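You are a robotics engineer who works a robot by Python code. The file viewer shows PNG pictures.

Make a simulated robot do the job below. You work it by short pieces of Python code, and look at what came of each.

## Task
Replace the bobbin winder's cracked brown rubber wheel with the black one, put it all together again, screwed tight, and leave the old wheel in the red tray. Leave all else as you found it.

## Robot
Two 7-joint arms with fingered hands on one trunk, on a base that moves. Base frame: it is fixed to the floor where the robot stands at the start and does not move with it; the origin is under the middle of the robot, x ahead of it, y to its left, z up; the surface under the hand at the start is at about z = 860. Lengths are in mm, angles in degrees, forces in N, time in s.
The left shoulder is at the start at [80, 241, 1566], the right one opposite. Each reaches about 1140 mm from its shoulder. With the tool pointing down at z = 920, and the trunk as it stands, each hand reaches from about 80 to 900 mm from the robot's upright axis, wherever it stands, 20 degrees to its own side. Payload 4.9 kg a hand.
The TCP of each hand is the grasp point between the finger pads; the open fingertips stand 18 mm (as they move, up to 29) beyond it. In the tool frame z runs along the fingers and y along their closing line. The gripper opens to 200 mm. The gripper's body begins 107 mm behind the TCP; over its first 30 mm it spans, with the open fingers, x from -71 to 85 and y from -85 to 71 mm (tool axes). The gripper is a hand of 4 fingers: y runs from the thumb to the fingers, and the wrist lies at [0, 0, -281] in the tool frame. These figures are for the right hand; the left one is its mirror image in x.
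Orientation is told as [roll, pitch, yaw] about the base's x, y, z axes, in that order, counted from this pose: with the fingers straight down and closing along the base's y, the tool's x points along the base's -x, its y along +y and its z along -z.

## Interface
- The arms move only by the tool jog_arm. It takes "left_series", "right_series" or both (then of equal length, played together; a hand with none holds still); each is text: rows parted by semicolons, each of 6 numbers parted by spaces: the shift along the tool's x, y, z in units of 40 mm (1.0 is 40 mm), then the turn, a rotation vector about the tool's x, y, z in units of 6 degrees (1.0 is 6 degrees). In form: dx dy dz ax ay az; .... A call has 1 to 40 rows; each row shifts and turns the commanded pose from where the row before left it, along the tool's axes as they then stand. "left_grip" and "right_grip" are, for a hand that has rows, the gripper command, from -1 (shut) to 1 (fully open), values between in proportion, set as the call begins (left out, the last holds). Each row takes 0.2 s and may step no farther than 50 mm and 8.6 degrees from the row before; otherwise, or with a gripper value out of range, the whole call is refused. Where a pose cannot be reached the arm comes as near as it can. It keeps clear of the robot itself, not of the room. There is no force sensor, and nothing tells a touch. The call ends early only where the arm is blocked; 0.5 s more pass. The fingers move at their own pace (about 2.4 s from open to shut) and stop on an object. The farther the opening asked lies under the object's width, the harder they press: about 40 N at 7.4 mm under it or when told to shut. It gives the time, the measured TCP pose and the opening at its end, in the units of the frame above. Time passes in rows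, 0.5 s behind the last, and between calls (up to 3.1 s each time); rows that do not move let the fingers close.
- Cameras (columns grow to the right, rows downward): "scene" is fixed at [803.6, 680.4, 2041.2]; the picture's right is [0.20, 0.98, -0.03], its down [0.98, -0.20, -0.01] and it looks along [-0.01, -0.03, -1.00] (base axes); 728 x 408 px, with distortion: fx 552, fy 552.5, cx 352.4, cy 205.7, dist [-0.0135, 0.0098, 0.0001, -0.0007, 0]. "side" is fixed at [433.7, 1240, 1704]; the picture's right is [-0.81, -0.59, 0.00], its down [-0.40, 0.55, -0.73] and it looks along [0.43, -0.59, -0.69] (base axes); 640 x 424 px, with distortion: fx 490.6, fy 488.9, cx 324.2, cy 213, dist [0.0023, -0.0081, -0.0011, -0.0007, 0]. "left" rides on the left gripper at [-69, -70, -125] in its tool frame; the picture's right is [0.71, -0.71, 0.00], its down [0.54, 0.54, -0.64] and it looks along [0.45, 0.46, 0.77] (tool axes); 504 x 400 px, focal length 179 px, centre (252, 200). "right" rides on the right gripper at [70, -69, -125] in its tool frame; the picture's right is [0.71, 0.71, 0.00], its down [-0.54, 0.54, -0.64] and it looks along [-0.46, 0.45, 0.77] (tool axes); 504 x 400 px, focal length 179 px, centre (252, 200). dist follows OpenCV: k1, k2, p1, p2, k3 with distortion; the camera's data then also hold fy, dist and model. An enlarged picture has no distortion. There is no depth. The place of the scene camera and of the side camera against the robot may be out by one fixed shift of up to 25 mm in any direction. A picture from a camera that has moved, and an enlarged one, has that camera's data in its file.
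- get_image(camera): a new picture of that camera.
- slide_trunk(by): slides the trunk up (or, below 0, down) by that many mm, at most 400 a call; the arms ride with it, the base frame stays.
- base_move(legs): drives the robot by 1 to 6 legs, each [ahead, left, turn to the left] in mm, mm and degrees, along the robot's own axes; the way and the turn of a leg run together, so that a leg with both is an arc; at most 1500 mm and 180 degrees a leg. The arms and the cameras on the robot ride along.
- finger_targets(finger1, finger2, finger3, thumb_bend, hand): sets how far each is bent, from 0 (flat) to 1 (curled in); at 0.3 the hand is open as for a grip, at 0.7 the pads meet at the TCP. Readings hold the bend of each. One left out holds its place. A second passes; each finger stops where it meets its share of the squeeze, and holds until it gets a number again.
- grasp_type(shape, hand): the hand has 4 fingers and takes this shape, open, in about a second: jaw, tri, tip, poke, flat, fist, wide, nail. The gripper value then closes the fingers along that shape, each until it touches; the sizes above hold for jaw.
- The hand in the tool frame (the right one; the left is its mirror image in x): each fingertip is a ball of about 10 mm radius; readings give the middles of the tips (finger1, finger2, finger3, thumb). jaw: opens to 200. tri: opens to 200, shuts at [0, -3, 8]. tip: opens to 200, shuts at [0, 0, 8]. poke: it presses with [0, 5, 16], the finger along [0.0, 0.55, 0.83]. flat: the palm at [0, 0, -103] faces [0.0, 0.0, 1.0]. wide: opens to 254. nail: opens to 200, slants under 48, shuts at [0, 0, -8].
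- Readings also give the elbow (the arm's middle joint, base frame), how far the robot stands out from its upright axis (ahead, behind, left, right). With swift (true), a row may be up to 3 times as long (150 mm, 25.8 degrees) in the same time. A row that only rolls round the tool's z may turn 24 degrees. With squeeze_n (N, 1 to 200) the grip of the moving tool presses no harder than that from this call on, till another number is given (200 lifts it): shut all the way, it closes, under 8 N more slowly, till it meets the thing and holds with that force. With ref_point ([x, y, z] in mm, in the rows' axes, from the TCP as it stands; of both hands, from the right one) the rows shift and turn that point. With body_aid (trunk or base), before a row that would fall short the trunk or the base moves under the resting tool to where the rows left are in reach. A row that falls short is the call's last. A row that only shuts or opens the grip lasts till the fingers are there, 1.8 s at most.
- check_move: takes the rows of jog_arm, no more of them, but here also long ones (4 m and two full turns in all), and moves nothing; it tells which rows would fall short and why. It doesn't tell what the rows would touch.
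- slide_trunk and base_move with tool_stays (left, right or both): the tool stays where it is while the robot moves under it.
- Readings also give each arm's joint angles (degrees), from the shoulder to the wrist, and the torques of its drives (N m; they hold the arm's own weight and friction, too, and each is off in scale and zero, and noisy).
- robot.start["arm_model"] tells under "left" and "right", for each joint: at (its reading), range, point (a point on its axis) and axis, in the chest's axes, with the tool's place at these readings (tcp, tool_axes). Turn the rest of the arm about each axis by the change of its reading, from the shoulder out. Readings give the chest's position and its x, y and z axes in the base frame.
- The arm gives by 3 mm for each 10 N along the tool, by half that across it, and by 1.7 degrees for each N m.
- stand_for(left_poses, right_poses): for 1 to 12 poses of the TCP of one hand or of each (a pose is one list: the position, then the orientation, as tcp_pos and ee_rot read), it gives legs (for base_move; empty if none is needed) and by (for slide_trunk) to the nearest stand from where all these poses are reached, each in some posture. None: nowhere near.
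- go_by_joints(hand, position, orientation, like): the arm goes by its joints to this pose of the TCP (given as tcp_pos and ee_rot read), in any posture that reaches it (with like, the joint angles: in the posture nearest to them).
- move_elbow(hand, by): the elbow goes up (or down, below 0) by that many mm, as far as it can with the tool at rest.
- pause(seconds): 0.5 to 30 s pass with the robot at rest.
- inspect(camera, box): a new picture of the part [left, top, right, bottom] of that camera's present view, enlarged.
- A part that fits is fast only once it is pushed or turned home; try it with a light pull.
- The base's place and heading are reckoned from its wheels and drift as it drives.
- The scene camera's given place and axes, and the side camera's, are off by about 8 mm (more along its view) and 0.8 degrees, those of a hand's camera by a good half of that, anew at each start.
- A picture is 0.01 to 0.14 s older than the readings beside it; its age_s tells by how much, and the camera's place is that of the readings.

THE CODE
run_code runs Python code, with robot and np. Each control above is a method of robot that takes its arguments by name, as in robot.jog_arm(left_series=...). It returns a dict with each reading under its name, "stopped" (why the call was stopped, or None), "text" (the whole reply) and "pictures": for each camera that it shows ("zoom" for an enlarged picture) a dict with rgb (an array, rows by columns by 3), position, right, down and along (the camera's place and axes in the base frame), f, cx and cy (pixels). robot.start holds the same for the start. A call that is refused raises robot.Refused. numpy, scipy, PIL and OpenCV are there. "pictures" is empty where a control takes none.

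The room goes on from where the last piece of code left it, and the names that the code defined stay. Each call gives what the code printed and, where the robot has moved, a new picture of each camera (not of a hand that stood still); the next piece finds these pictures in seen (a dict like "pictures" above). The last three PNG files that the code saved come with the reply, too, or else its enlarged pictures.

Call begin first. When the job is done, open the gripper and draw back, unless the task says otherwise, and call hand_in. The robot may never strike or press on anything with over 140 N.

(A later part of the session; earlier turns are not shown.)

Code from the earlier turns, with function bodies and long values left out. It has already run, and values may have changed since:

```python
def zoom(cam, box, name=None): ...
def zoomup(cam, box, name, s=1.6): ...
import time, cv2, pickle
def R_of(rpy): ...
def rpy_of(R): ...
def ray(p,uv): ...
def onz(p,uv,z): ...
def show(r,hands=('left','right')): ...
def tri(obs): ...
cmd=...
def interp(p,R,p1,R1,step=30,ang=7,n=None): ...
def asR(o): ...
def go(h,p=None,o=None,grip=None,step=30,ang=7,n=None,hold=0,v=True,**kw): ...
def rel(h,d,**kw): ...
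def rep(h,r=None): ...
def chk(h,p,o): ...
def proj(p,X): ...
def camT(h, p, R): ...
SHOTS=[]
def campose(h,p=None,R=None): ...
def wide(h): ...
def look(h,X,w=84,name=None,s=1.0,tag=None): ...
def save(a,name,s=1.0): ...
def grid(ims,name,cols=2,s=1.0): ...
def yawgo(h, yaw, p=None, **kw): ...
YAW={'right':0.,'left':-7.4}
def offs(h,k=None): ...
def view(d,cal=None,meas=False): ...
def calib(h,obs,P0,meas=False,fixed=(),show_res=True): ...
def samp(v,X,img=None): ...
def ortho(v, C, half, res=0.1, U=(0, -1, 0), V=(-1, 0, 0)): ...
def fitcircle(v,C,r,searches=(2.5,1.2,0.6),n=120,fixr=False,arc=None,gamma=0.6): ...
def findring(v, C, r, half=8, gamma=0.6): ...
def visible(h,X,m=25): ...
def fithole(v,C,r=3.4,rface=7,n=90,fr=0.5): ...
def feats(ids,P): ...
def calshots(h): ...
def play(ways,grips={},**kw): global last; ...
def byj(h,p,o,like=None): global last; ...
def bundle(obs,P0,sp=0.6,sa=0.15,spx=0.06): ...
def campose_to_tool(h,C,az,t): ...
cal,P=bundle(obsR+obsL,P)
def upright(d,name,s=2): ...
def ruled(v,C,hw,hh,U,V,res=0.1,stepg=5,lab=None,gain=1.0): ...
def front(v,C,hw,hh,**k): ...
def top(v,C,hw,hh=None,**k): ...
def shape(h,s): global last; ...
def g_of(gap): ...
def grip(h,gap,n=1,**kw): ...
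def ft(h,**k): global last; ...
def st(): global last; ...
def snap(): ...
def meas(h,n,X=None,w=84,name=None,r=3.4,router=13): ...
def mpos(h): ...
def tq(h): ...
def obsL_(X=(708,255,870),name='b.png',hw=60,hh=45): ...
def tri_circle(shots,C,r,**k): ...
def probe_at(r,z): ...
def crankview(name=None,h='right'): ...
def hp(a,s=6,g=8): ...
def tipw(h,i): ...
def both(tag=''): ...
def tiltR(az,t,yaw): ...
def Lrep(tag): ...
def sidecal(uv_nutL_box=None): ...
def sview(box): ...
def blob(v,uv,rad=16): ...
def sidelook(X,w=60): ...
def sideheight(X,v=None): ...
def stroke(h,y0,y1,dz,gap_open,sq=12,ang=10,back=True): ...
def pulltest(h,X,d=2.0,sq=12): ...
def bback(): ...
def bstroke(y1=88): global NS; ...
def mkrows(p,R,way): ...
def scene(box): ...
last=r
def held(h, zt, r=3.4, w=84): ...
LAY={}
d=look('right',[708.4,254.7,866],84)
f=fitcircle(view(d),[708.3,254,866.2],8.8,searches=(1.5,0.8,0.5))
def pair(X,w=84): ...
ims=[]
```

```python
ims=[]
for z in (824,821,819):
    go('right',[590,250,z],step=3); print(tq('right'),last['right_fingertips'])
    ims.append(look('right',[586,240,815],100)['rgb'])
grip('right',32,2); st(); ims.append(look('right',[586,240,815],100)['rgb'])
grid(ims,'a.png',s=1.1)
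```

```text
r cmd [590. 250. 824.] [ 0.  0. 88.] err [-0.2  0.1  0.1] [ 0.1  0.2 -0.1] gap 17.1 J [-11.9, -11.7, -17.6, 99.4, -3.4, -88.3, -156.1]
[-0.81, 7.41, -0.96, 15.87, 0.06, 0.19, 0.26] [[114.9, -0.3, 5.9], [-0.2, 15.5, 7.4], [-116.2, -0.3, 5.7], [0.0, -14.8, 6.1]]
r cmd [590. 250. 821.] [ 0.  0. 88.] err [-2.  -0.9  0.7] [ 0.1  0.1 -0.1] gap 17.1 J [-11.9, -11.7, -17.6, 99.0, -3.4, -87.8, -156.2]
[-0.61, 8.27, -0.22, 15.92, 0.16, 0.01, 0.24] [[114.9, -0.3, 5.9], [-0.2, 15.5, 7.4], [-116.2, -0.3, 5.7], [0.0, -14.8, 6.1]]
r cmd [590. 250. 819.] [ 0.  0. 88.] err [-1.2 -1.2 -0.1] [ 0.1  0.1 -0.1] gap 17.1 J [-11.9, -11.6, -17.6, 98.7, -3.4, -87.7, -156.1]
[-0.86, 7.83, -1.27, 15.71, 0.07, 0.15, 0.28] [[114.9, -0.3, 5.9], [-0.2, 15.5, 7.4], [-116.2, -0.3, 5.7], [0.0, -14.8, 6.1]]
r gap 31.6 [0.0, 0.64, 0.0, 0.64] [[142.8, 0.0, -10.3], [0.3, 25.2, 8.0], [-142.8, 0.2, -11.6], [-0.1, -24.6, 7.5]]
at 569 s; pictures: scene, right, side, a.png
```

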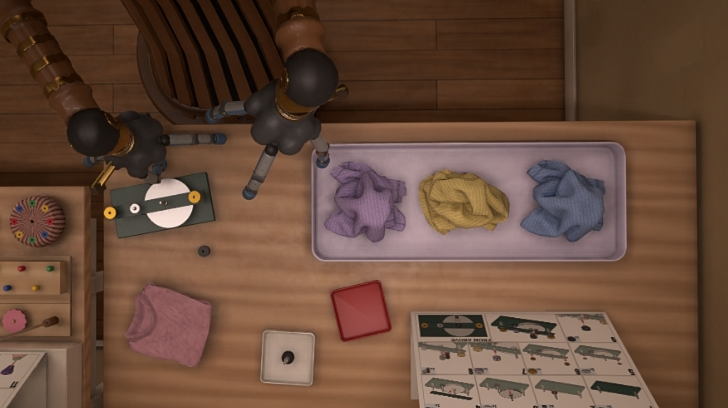

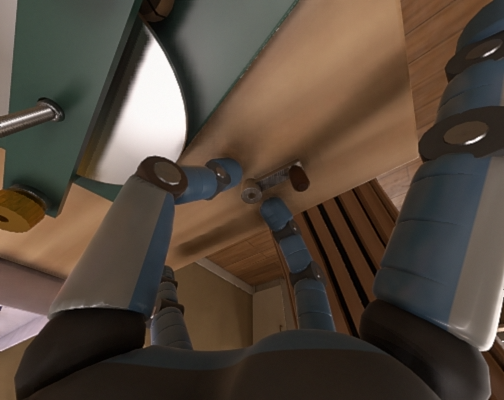

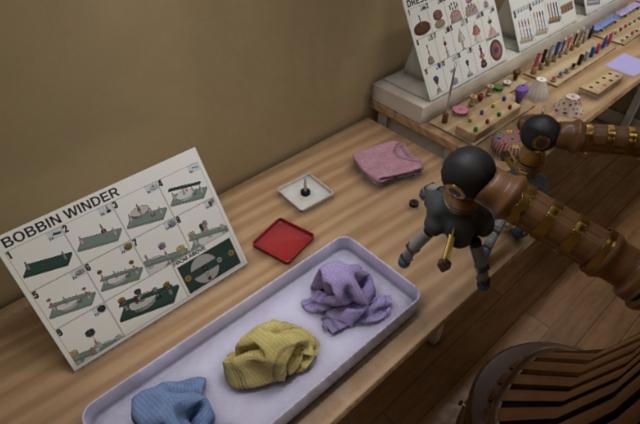

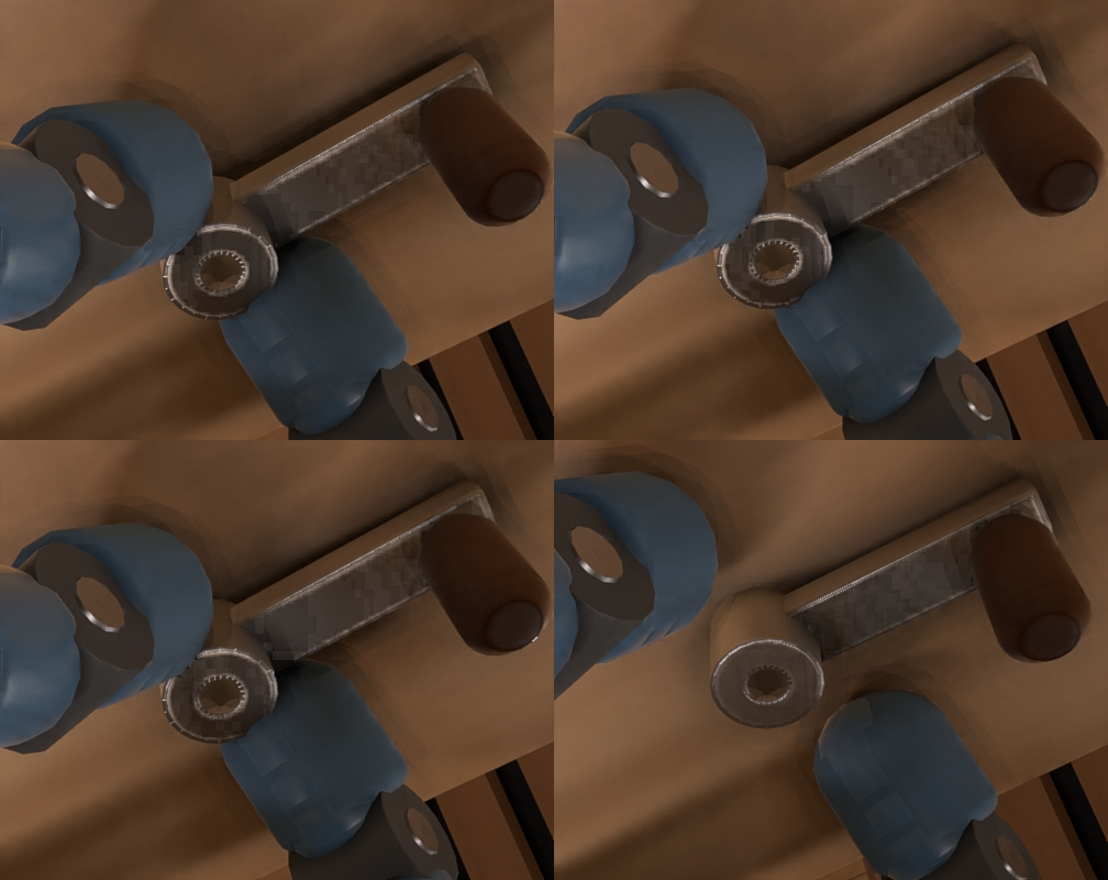

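```python
rel('right',[0,0,40],step=8,v=False); go('right',[610,250,935],v=False); shape('right','jaw'); grip('right',32,6); st()
yawgo('right',45,[707.3,192.5,935]); go('right',[707.3,192.5,895],step=15); st()
BOB=np.array([707.3,192.5,863.3])
d=look('right',BOB,84); f=fitcircle(view(d),BOB,10.4,searches=(2,1,0.5)); print(f); save(top(view(d),BOB,20,res=0.06,gain=1.3),'a.png')
meas('right','nutR'); meas('right','nutL')
```

```text
r gap 30.9 [0.64, 0.64, 0.64, 0.64] [[24.6, 0.1, 8.3], [0.2, 26.6, 7.8], [-25.0, 0.0, 8.4], [-0.8, -26.5, 7.6]]
r cmd [707.3 192.5 935. ] [ 0.  0. 45.] err [2.4 0.5 0. ] [-0.3 -0.1  0. ] gap 30.9 J [-6.9, 0.9, -14.3, 102.9, 0.0, -103.6, -121.3]
r cmd [707.3 192.5 895. ] [ 0.  0. 45.] err [ 1.2 -0.6  0.8] [-0.2  0.1  0.1] gap 30.9 J [-6.9, 0.3, -14.3, 98.0, -0.1, -98.3, -121.4]
{'C': array([706.83, 191.98, 863.3 ]), 'r': np.float64(10.120350266063808), 'uv': array([253.78, 197.41]), 'mad': 0.0502547387690333, 'n': 120}
nutR seen-known [-0.79 -0.88] r 3.26 mad 0.11
nutL seen-known [-0.65 -1.82] r 3.22 mad 0.03
at 580 s; pictures: scene, right, side, a.png
```

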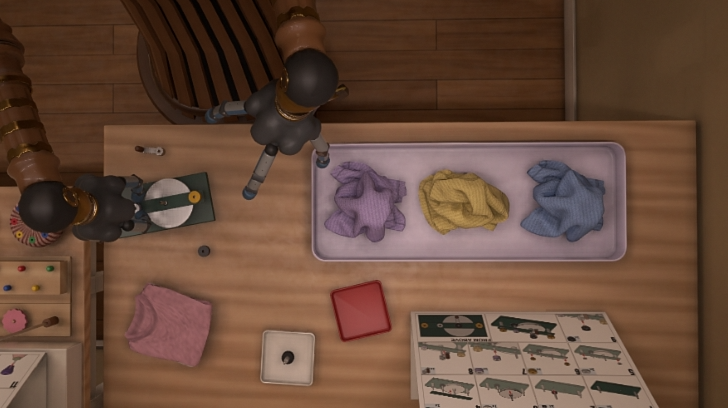

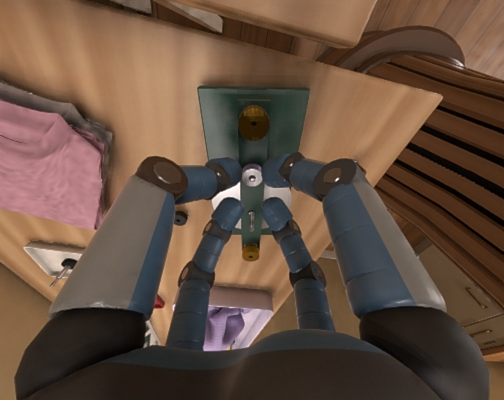

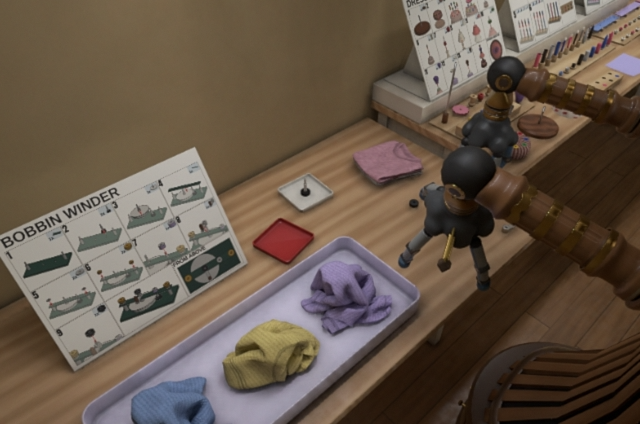

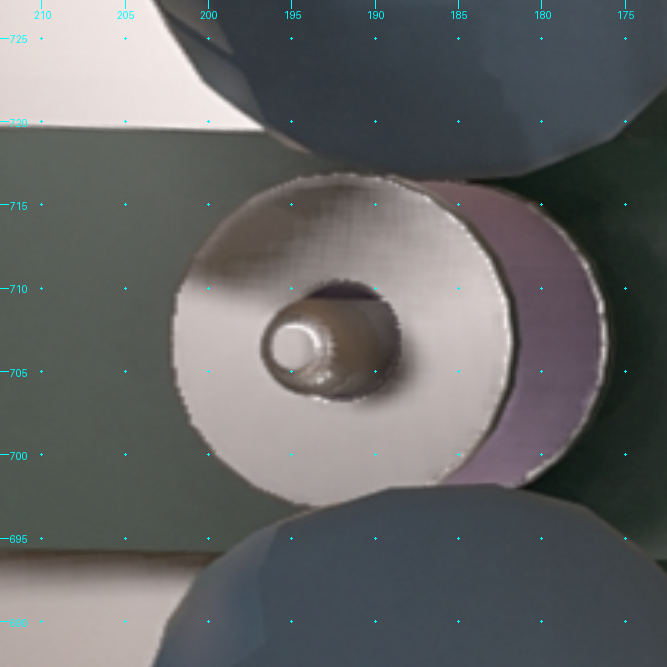

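```python
go('right',[706.9,192.1,867.3],step=5); st()
d=look('right',BOB,84); f=fitcircle(view(d),BOB,10.1,searches=(2,1,0.5)); print(f)
off=(cmd['right'][0]-f['C'])[:2]
if 0.5<np.linalg.norm(off)<2.5: rel('right',[-off[0],-off[1],0])
grip('right',12,3,squeeze_n=10); st(); rep('right'); ims=[]; pair(BOB)
rel('right',[0,0,20],step=2); print(last['right_fingertips'],tq('right')); pair(BOB+[0,0,12]); grid(ims,'a.png',s=1.1)
```

```text
r cmd [706.9 192.1 867.3] [ 0.  0. 45.] err [ 0.6 -0.1  1. ] [-0.2 -0.1  0.1] gap 30.9 J [-6.8, 0.1, -14.1, 94.5, -0.2, -94.4, -121.7]
{'C': array([707.36, 192.46, 863.3 ]), 'r': np.float64(10.141902968091326), 'uv': array([254.14, 199.18]), 'mad': 0.0558029415971637, 'n': 120}
r cmd [707.4 192.5 867.3] [ 0.  0. 45.] err [ 0.5 -0.2  0.8] [-0.2 -0.1  0.1] gap 31.8 J [-6.8, 0.2, -14.2, 94.3, -0.2, -94.5, -121.6]
r gap 20.3 [0.68, 0.68, 0.68, 0.66] [[16.9, 0.8, 7.1], [-0.5, 15.6, 5.5], [-17.5, 0.5, 7.1], [-0.2, -18.5, 6.9]]
r cmd [707.4 192.5 867.3] [ 0.  0. 45.] err [ 1.2 -1.7  0.2] [-0.2 -0.1  0.1] gap 19.7 J [-6.8, 0.2, -14.2, 94.3, -0.2, -94.4, -121.6]
r cmd [707.4 192.5 887.3] [ 0.  0. 45.] err [-0.1 -1.7  1.1] [-0.2 -0.1  0.1] gap 19.1 J [-6.9, 0.1, -14.2, 97.2, -0.2, -97.2, -121.5]
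[[16.7, -0.8, 6.7], [0.7, 16.0, 6.6], [-17.2, 1.9, 7.5], [-0.2, -18.5, 6.9]] [-0.97, 12.95, -0.02, 15.53, 0.09, 0.1, 0.28]
at 587 s; pictures: scene, right, side, a.png
```

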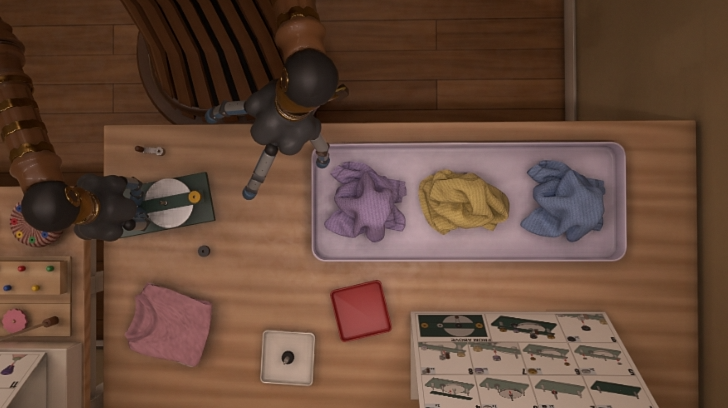

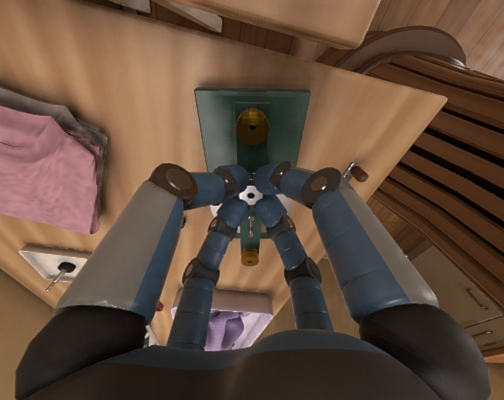

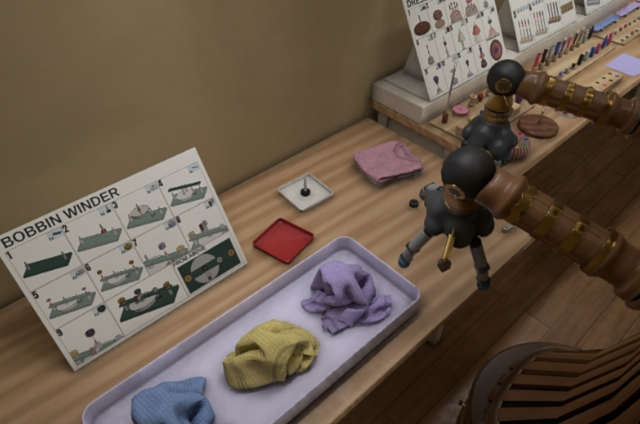

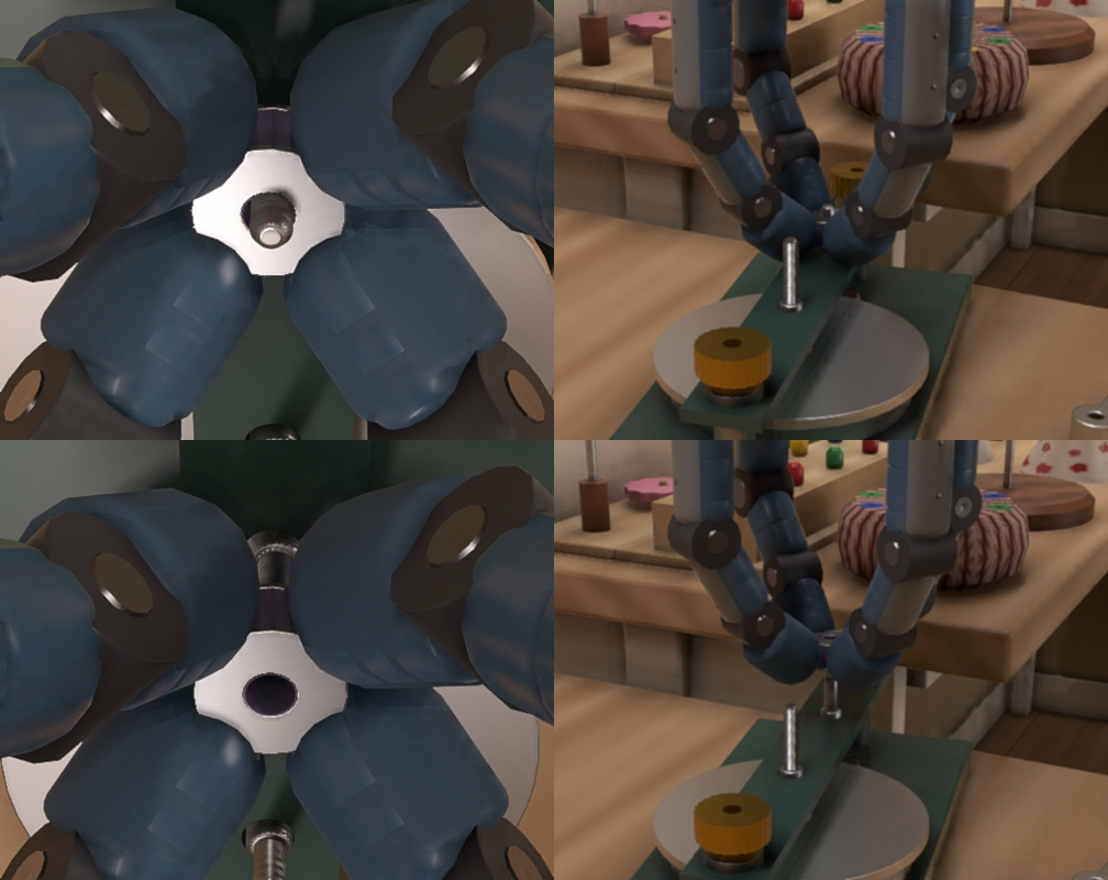

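```python
rel('right',[0,0,30],step=10,v=False); go('right',[820,225,915],step=20); go('right',[820,225,828],step=15); go('right',[820,225,820.5],step=3); print(tq('right'))
if mpos('right')[2]>820.3: go('right',[820,225,819.3]); print(tq('right'))
grip('right',32,2); st(); print(last['right_fingertips']); rel('right',[0,0,30],step=6); st()
X=np.array([820,225,812.5]); d=look('right',X,84); f=fitcircle(view(d),X,10.1,searches=(3,1.5,0.5)); print(f); LAY['bobbin']=f['C']; save(top(view(d),X,20,res=0.08,gain=1.3),'a.png')
rel('right',[0,0,80],v=False); grip('right',35,1); yawgo('right',-135,[709.5,324.5,925],ang=8); st(); meas('right','nutL')
```

```text
r cmd [820. 225. 915.] [ 0.  0. 45.] err [ 1.9 -0.2 -1.2] [-0.2  0.1  0.2] gap 19.9 J [-9.8, 16.1, -15.4, 81.5, 4.0, -97.1, -117.6]
r cmd [820. 225. 828.] [ 0.  0. 45.] err [ 0.8 -1.3  0. ] [-0.2  0.1  0.1] gap 18.8 J [-10.3, 16.9, -15.9, 68.4, 4.4, -84.7, -117.4]
r cmd [820.  225.  820.5] [ 0.  0. 45.] err [ 0.1 -1.2  0.9] [-0.3 -0.   0.1] gap 18.8 J [-10.4, 17.1, -15.9, 67.1, 4.4, -83.6, -117.5]
[-0.83, 19.65, 0.9, 15.59, 0.05, 0.11, 0.24]
r cmd [820.  225.  819.3] [ 0.  0. 45.] err [-0.7  0.4  1.2] [-0.3 -0.   0.1] gap 18.8 J [-10.5, 17.2, -15.9, 66.9, 4.4, -83.4, -117.4]
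[-0.85, 19.93, 0.91, 15.16, -0.02, 0.12, 0.32]
r gap 32.1 [0.64, 0.64, 0.64, 0.63] [[24.8, -1.0, 7.9], [-0.5, 25.1, 8.0], [-25.0, 1.4, 8.7], [-0.4, -24.2, 7.7]]
[[25.3, -0.7, 8.2], [-0.5, 25.1, 8.0], [-25.0, 1.4, 8.7], [-0.4, -24.2, 7.7]]
r cmd [820.  225.  849.3] [ 0.  0. 45.] err [ 0.1 -1.   0.5] [-0.2 -0.1  0.1] gap 32.7 J [-9.9, 16.3, -15.9, 72.2, 4.2, -87.8, -117.5]
{'C': array([820.34, 225.7 , 812.5 ]), 'r': np.float64(10.061642921084257), 'uv': array([248.97, 204.97]), 'mad': 0.065628257160947, 'n': 120}
r gap 35.9 [0.63, 0.63, 0.63, 0.63] [[26.9, 0.1, 7.2], [0.1, 27.7, 8.3], [-26.6, 0.4, 7.9], [-0.3, -26.9, 8.5]]
r cmd [709.5 324.5 925. ] [   0.    0. -135.] err [0.6 0.1 0.8] [-0.1 -0.   0.3] gap 36.0 J [-31.7, 6.8, -4.3, 94.5, 0.5, -101.3, 73.4]
nutL seen-known [-0.88  0.59] r 3.34 mad 0.03
at 604 s; pictures: scene, right, side, a.png
```

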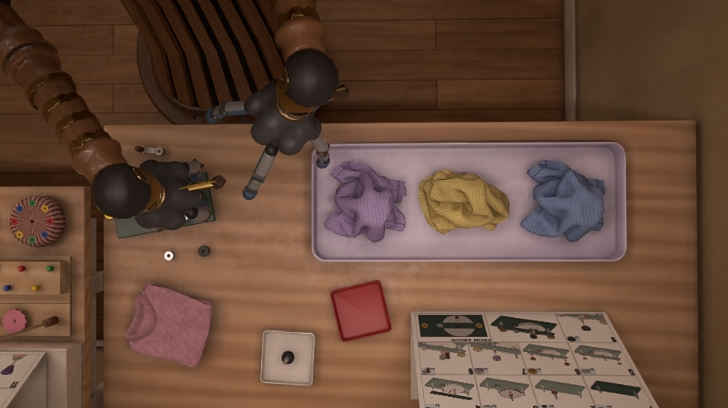

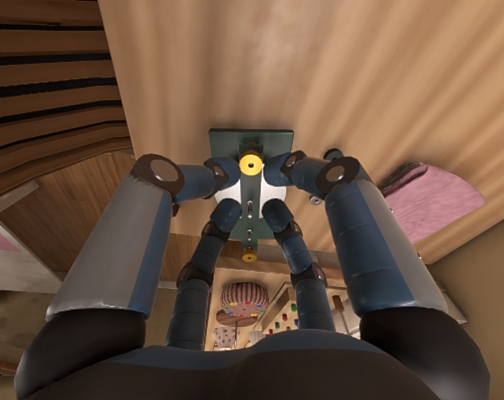

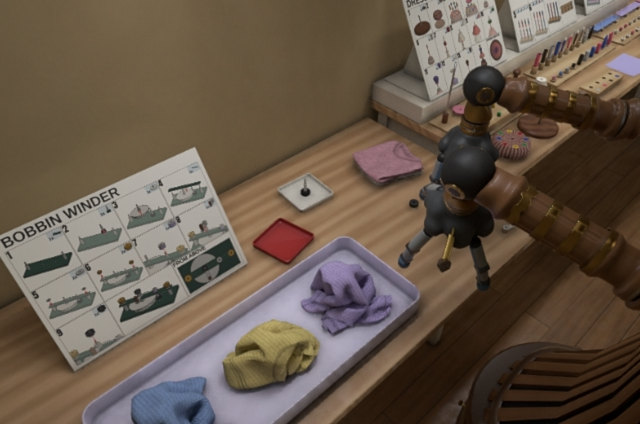

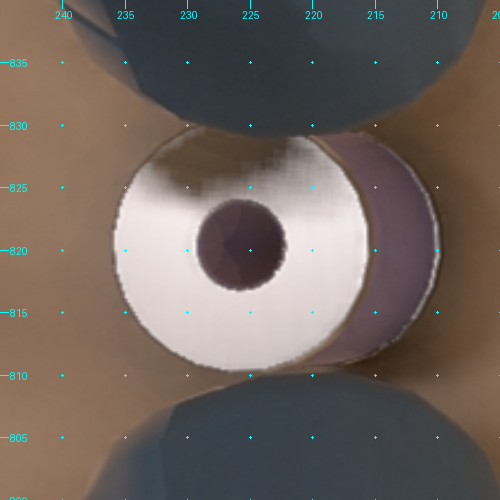

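```python
rel('left',[-10,45,10],v=False)
yawgo('right',-215,v=False); go('right',[708.8,325,885],step=12,v=False); go('right',[708.8,325,871.6],step=4); st()
def center(h,n,X=None,tol=0.35,**k):
    f=meas(h,n,X,**k); off=(cmd[h][0]-f['C'])[:2]; print('axis-part',off.round(2))
    assert np.linalg.norm(off)<4
    if np.linalg.norm(off)>tol: rel(h,[-off[0],-off[1],0],v=False)
    return f
center('right','nutL'); 
def basepic(): return zoom('side',[425,190,485,245])['rgb']
b0=basepic()
def baseshift(b1=None):
    b1=basepic() if b1 is None else b1
    out=[]
    for (x,y) in BASEPTS:
        T=cv2.cvtColor(b0[y-22:y+22,x-22:x+22],cv2.COLOR_RGB2GRAY); I=cv2.cvtColor(b1[max(y-42,0):y+42,max(x-42,0):x+42],cv2.COLOR_RGB2GRAY)
        sc=cv2.matchTemplate(I,T,cv2.TM_CCOEFF_NORMED); j,i=np.unravel_index(sc.argmax(),sc.shape); out.append((int(i+max(x-42,0)-(x-22)),int(j+max(y-42,0)-(y-22)),round(float(sc.max()),2)))
    return out
grip('right',16,3,squeeze_n=25); st(); rep('right'); print(last['right_fingertips'],tq('right'))
for y in (-210,-203,-195):
    yawgo('right',y,ang=3); print(tq('right'),last['right_fingertips'])
grid([b0,basepic()],'a.png')
```

```text
r cmd [708.8 325.  871.6] [  0.   0. 145.] err [ 0.4 -0.1  0.5] [ 0.1  0.2 -0. ] gap 36.0 J [-35.9, 6.5, 0.3, 87.5, 0.0, -94.1, 153.1]
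nutL seen-known [0.77 0.49] r 3.16 mad 0.04
axis-part [-1.46  0.04]
r gap 23.0 [0.67, 0.67, 0.67, 0.65] [[17.4, -0.4, 6.3], [0.4, 17.8, 7.5], [-18.5, -0.5, 6.5], [-0.1, -19.4, 7.0]]
r cmd [710.3 325.  871.6] [  0.   0. 145.] err [-0.8 -0.8  0. ] [0.  0.2 0.2] gap 23.1 J [-35.8, 6.6, 0.4, 87.4, 0.1, -94.1, 152.7]
[[17.4, -0.4, 6.3], [0.1, 18.7, 7.2], [-18.5, -0.5, 6.5], [-0.1, -19.4, 7.0]] [0.12, 19.62, 0.93, 19.16, -0.42, 0.57, 0.42]
r cmd [710.3 325.  871.6] [  0.   0. 150.] err [-0.6 -0.8 -0.2] [-0.1 -0.  -0. ] gap 23.1 J [-35.5, 6.6, 0.0, 87.4, -0.1, -93.9, 148.1]
[-0.35, 17.98, 0.48, 19.22, -0.28, 0.54, 0.3] [[17.7, 1.1, 6.5], [-1.6, 18.1, 7.0], [-19.2, -1.1, 7.2], [-0.3, -17.6, 6.7]]
r cmd [710.3 325.  871.6] [  0.   0. 157.] err [-0.6 -0.8 -0.1] [0.1 0.2 0.1] gap 23.1 J [-35.1, 6.6, -0.4, 87.3, 0.2, -94.0, 141.1]
[0.22, 19.34, 0.43, 20.52, -0.33, 0.69, 0.22] [[18.2, 2.2, 6.4], [-3.0, 17.5, 7.0], [-19.5, -2.0, 7.3], [-0.3, -17.6, 6.7]]
r cmd [710.3 325.  871.6] [  0.   0. 165.] err [-0.8 -0.4 -0.1] [-0.2  0.3 -0.2] gap 23.3 J [-34.6, 6.7, -1.1, 87.2, 0.1, -94.1, 133.5]
[0.4, 19.95, 0.48, 19.41, -0.45, 0.8, 0.2] [[18.0, -0.1, 5.8], [-0.7, 17.9, 6.9], [-19.5, -0.8, 8.0], [0.2, -18.3, 6.3]]
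at 614 s; pictures: scene, right, left, side, a.png
```

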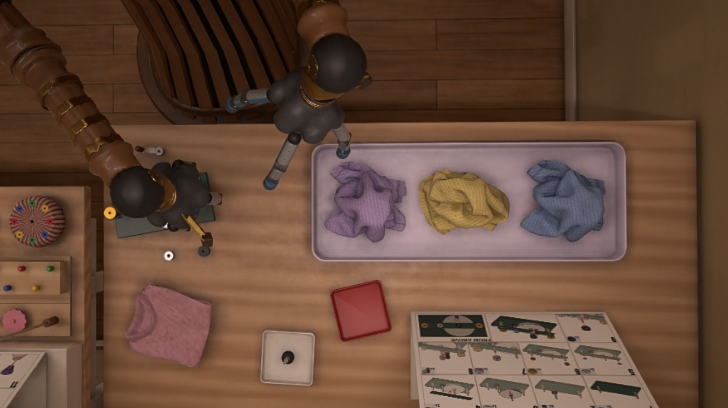

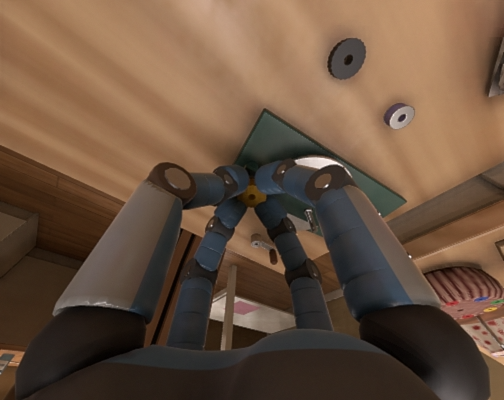

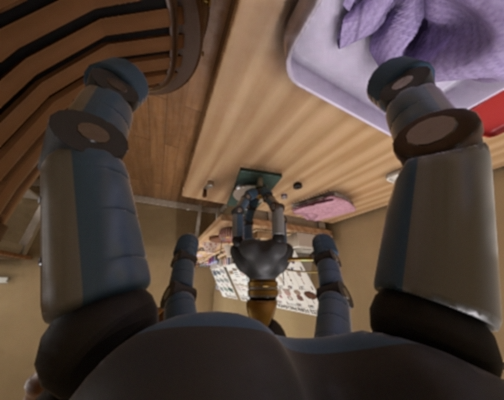

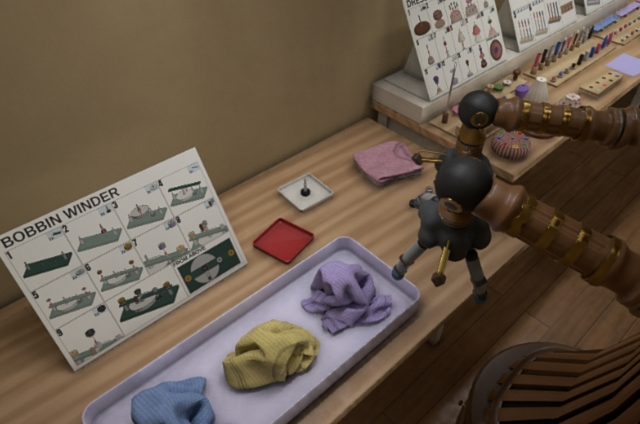

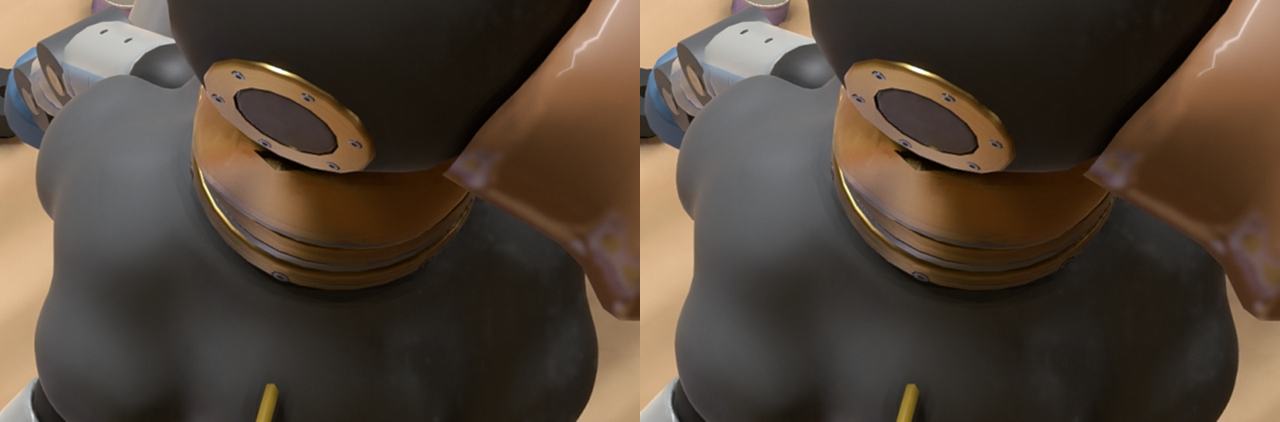

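```python
rel('right',[0,0,-1.5],v=False)
print(chk('left',[450,700,930],[0,0,-170]))
go('left',[540,660,985],[0,0,-190]); go('left',[450,700,930],[0,0,-170]); YAW['left']=-170
def scenecheck(n='nutR'):
    X=P[n]; v=scene([95,155,225,255]); f=fitcircle(v,X+[0,-3.3*(n=='nutR'),0],12.8,searches=(3,1.5,0.8)); return (f['C']-X).round(2)
print(scenecheck(),'(was 0.1,-3.34)')
v=sidelook([709.5,324.5,870]); print(sideheight(P['nutL'],v)); save(v['rgb'],'a.png',1.5)
```

```text
every row is in reach
left fingertips at the last pose, as now bent (base frame): [[342.0, 681.0, 922.0], [469.0, 593.0, 922.0], [557.0, 719.0, 922.0], [431.0, 808.0, 922.0]]
l cmd [540. 660. 985.] [  0.  -0. 170.] err [ 0.2 -0.2 -1.4] [ 0.  -0.3  0.1] gap 199.3 J [-6.5, -32.2, 23.3, 134.2, 12.5, -103.5, -102.7]
l cmd [450. 700. 930.] [   0.   -0. -170.] err [-2.5  1.  -1.6] [ 0.1  0.1 -0.1] gap 199.3 J [4.7, -42.7, 21.8, 130.4, 14.4, -89.8, -93.7]
[ 0.1  -3.31  0.  ] (was 0.1,-3.34)
[709.33 324.43 868.23]
at 617 s; pictures: scene, left, side, a.png
```

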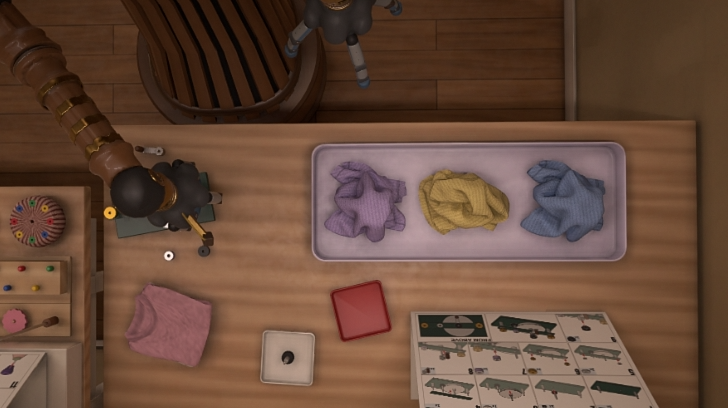

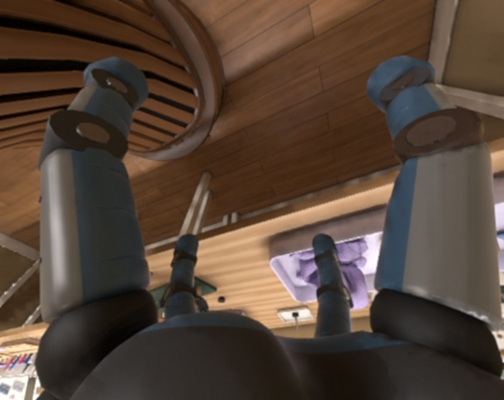

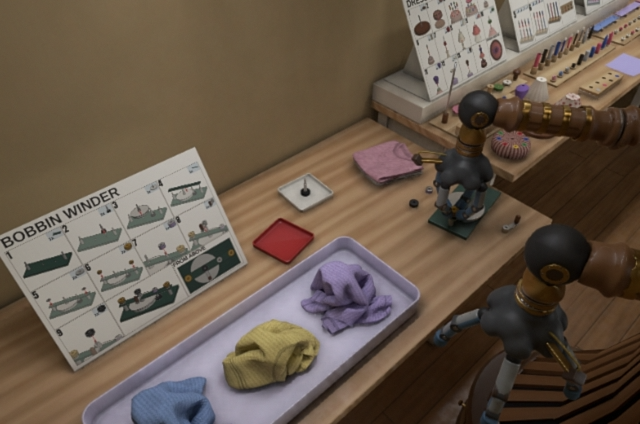

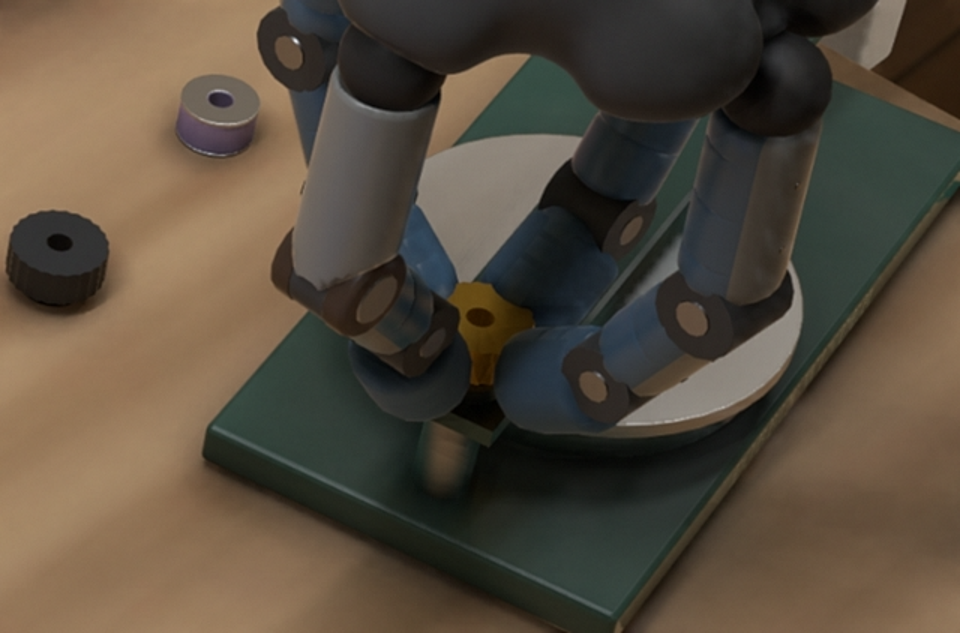

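```python
def unscrew(n,z0,zgrip,xy,y0=-207,y1=63,maxs=7,gripped=False,open_gap=34,lift=0):
    zs=[z0]; tot=0
    for i in range(maxs):
        if not(gripped and i==0):
            go('right',[xy[0],xy[1],zgrip+zs[-1]-z0],v=False,step=4); go('right',grip=g_of(17),v=False,hold=2,squeeze_n=12); rel('right',[0,0,-0.7],v=False)
        a=y1-YAW['right']; yawgo('right',y1,cmd['right'][0]+[0,0,a/360],ang=8,v=False); tot+=a
        rel('right',[0,0,1.5],v=False)
        v=sidelook([P[n][0],P[n][1],870]); z=sideheight([P[n][0],P[n][1],zs[-1]+a/360+0.5],v)[2]
        print(i,'turns %.2f'%(tot/360),'held z %.2f'%z,'err',(mpos('right')-cmd['right'][0]).round(1),'gap',last['right_finger_gap'],tq('right'))
        if z-zs[-1]>a/360+0.9: print('FREE?'); return zs,v
        rel('right',[0,0,-1.0],v=False)
        go('right',grip=g_of(open_gap),v=False,hold=1)
        if lift: rel('right',[0,0,lift],v=False,step=6)
        yawgo('right',y0,ang=20,v=False)
        v=sidelook([P[n][0],P[n][1],870]); zs.append(sideheight([P[n][0],P[n][1],zs[-1]+a/360],v)[2]); print('   free z %.2f'%zs[-1])
    return zs,v
zs,v=unscrew('nutL',868.3,871.6,(709.8,324.9),gripped=True,maxs=3); save(v['rgb'],'a.png',1.5); print(scenecheck())
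```

```text
0 turns 0.72 held z 869.10 err [ 0.3  0.1 -0.4] gap 22.7 [-0.09, 18.89, 1.03, 19.88, -0.26, 0.84, 0.29]
   free z 869.12
1 turns 1.47 held z 869.85 err [-0.  -0.1 -1.9] gap 24.3 [0.06, 18.61, 1.27, 18.87, -0.19, 0.12, 0.23]
   free z 869.85
2 turns 2.22 held z 870.58 err [-0.1 -1.2 -0.7] gap 22.3 [-0.51, 18.04, 1.06, 19.89, -0.12, 0.76, 0.26]
   free z 870.60
[ 0.11 -3.32  0.  ]
at 662 s; pictures: scene, right, side, a.png
```

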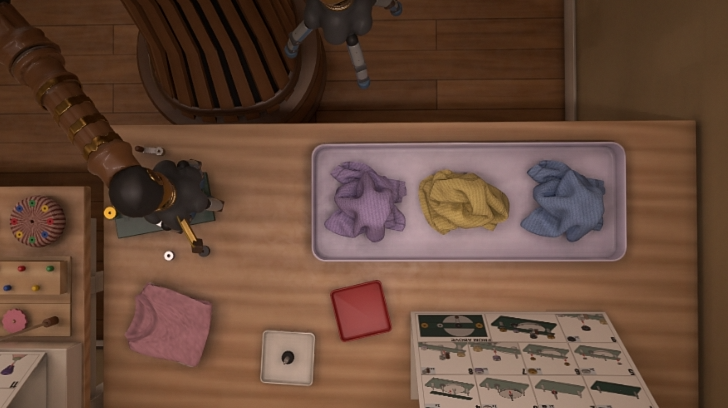

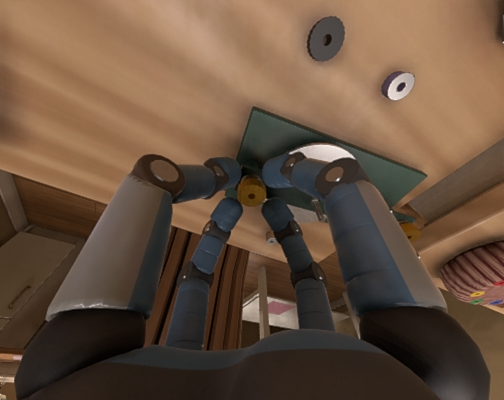

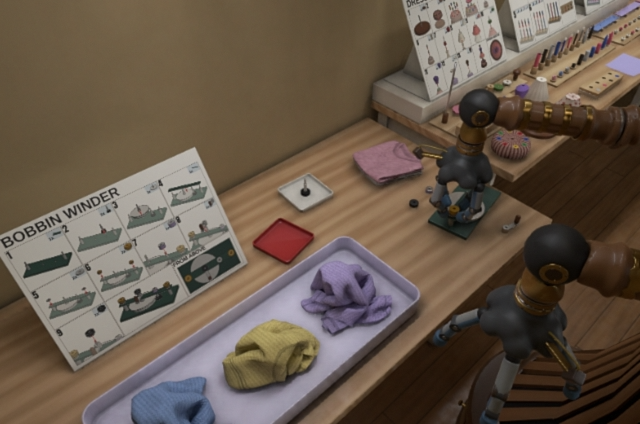

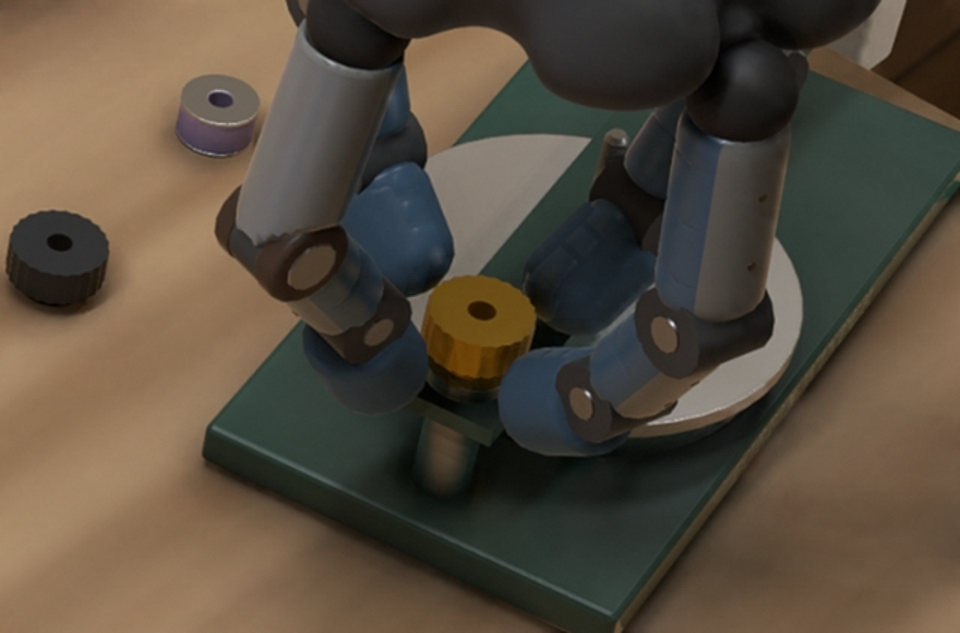

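```python
zs,v=unscrew('nutL',870.6,873.9,(709.8,324.9),maxs=4); save(v['rgb'],'a.png',1.5); print(scenecheck())
```

```text
0 turns 0.75 held z 871.37 err [-0.2 -1.2 -0.4] gap 24.2 [-0.56, 18.73, 0.95, 20.45, -0.24, 0.14, 0.28]
   free z 871.37
1 turns 1.50 held z 872.11 err [ 0.1 -0.6  0. ] gap 22.4 [-0.89, 16.62, 0.6, 19.47, -0.07, -0.41, 0.27]
   free z 872.12
2 turns 2.25 held z 875.01 err [ 0.5 -0.2  2.3] gap 22.6 [-0.66, 15.49, 0.49, 15.86, 0.02, -0.01, 0.3]
FREE?
[ 0.14 -3.34  0.  ]
at 703 s; pictures: scene, right, side, a.png
```

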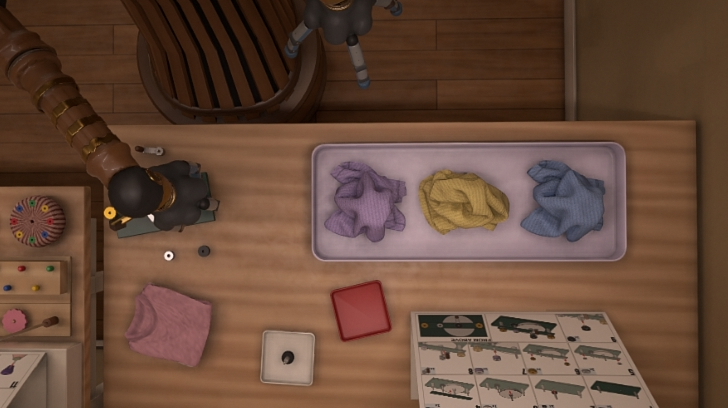

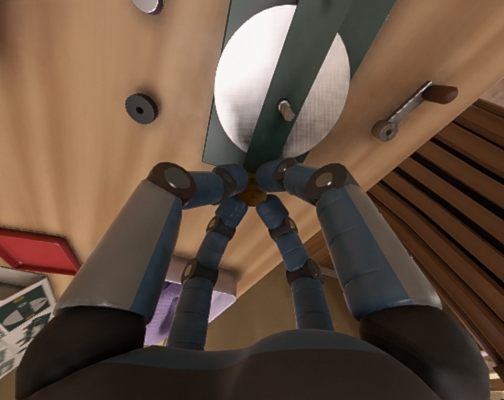

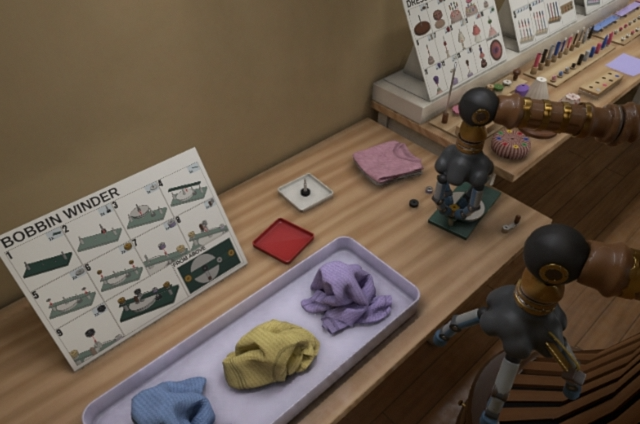

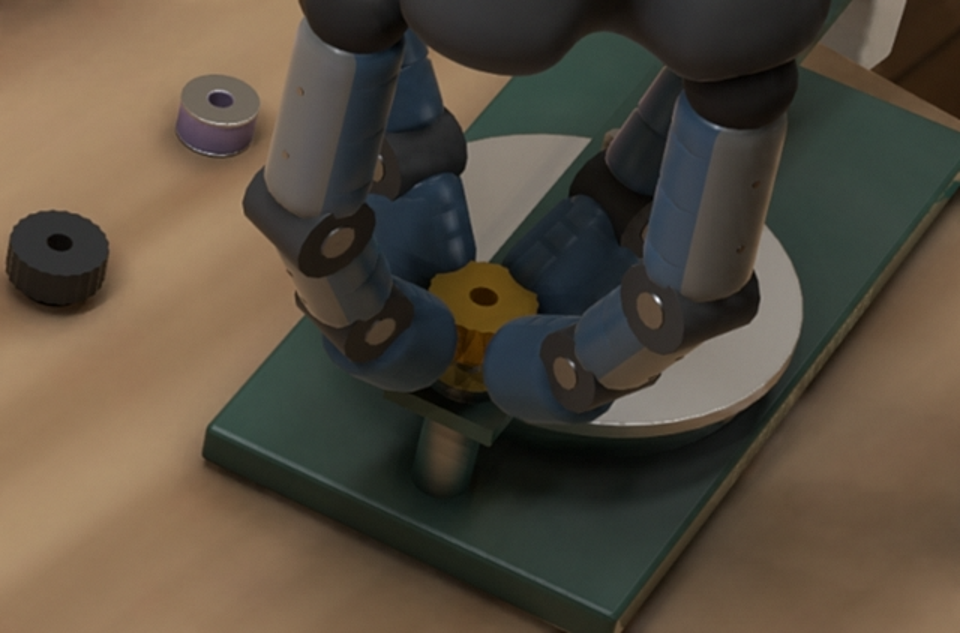

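```python
def setdown(h,xy,zstart=824,zmin=817.5,gap=36,thr=1.3):
    go(h,[xy[0],xy[1],zstart+6],step=20,v=False); go(h,[xy[0],xy[1],zstart],step=3,v=False); t0=np.array(tq(h)); z=zstart
    while z>zmin:
        z-=1.0; go(h,[xy[0],xy[1],z],v=False); t=np.array(tq(h)); print('  z',z,'meas',mpos(h)[2],'dq2,dq4',(t-t0)[[1,3]].round(1))
        if (t0-t)[3]>thr or mpos(h)[2]<819.6: break
    rel(h,[0,0,0.6],v=False)
    grip(h,gap,2); st(); rel(h,[0,0,30],step=6,v=False); st()
rel('right',[0,0,14],step=2); print(last['right_fingertips'],held('right',3)); rel('right',[0,0,35],step=10,v=False)
yawgo('right',0,[825,385,925],step=20)
setdown('right',(825,385))
X=np.array([825,385,815.7]); f=meas('right','laid nutL',X); LAY['nutL']=f['C']; save(top(view(SHOTS[-1]),X,20,res=0.1,gain=1.5),'a.png')
rel('right',[0,0,80],v=False); yawgo('right',-117,[706.5,141,940],step=20); st(); meas('right','nutR')
save(sidelook([709.5,324.5,860],44)['rgb'],'b.png',1.5)
```

```text
r cmd [709.8 324.9 890.8] [ 0.  0. 63.] err [-0.5 -0.8  0.7] [-0.2  0.  -0.2] gap 22.9 J [-20.0, 6.9, -17.5, 90.0, 2.0, -96.7, -122.7]
[[19.2, -0.2, 7.2], [0.4, 18.7, 6.9], [-19.1, 0.3, 7.3], [0.0, -19.2, 6.8]] None
r cmd [825. 385. 925.] [0. 0. 0.] err [0.4 1.3 1.8] [-0.2  0.4  0.1] gap 22.5 J [-29.0, 24.9, -10.2, 70.0, 4.2, -94.9, -58.9]
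  z 823.0 meas 824.8 dq2,dq4 [1.  0.4]
  z 822.0 meas 823.0 dq2,dq4 [1.1 0.2]
  z 821.0 meas 823.0 dq2,dq4 [1. 0.]
  z 820.0 meas 821.0 dq2,dq4 [ 0.7 -0.8]
  z 819.0 meas 820.2 dq2,dq4 [ 1. -0.]
  z 818.0 meas 819.1 dq2,dq4 [1.2 0.2]
r gap 36.2 [0.63, 0.63, 0.63, 0.63] [[27.5, -0.6, 8.4], [-0.2, 27.8, 8.5], [-27.7, -0.1, 7.6], [0.0, -27.7, 7.6]]
laid nutL seen-known [-1.23 -0.16] r 3.17 mad 0.04
r cmd [706.5 141.  940. ] [   0.    0. -117.] err [ 1.5 -0.2  1.6] [ 0.  -0.1  0.1] gap 36.1 J [-22.8, -0.4, 8.3, 105.1, 0.0, -104.6, 33.9]
nutR seen-known [-0.78  1.7 ] r 3.32 mad 0.02
at 723 s; pictures: scene, right, side, a.png, b.png
```

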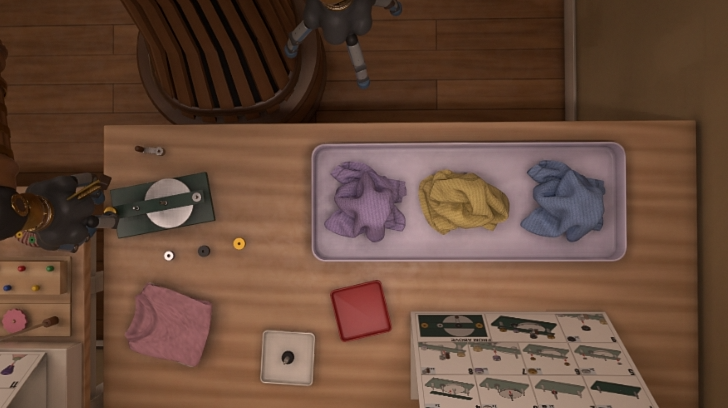

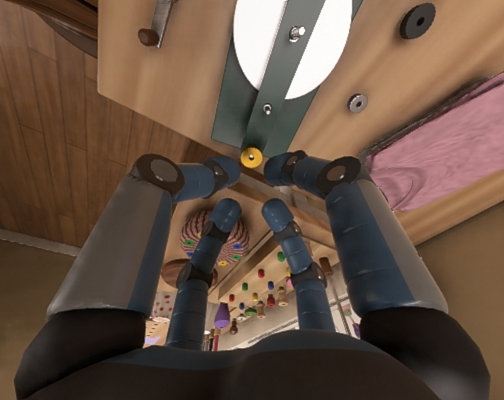

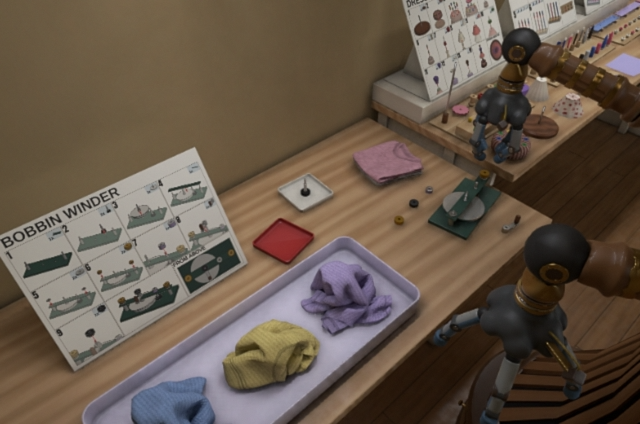

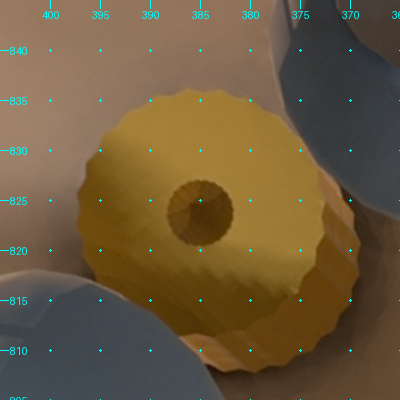

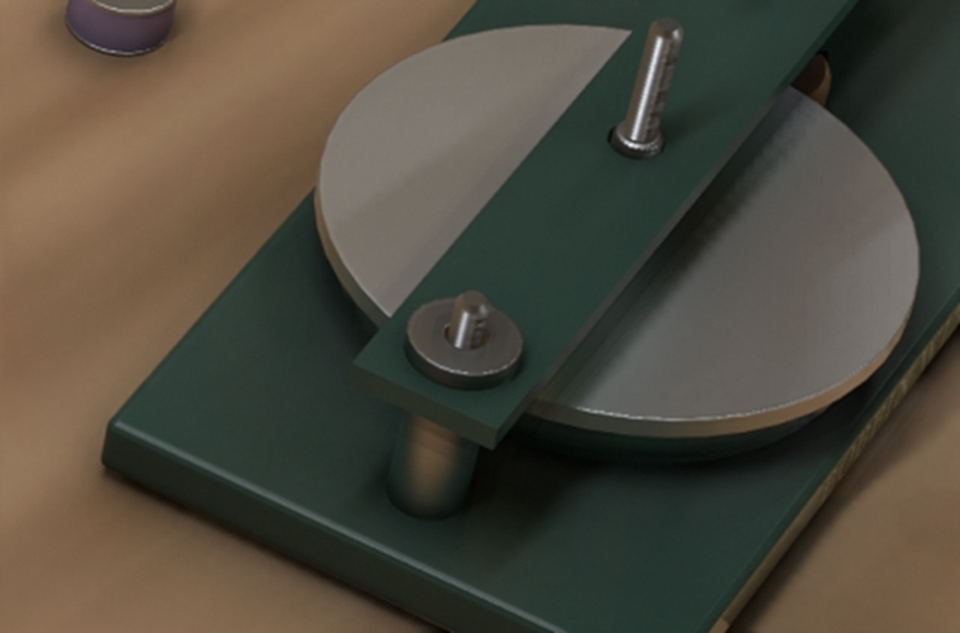

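```python
d1=look('right',[706,95,860],170); v1=view(d1)
yawgo('right',-207,v=False); st(); d2=look('right',[706,95,860],200); v2=view(d2)
v3=scene([20,160,150,260])
grid([top(v1,[706,90,860],90,res=0.3,stepg=20,gain=1.3),top(v2,[706,90,860],90,res=0.3,stepg=20,gain=1.3),top(v3,[706,90,860],90,res=0.3,stepg=20,gain=1.3),sidelook([706,110,860],60)['rgb']],'a.png')
```

```text
at 725 s; pictures: scene, right, side, a.png
```

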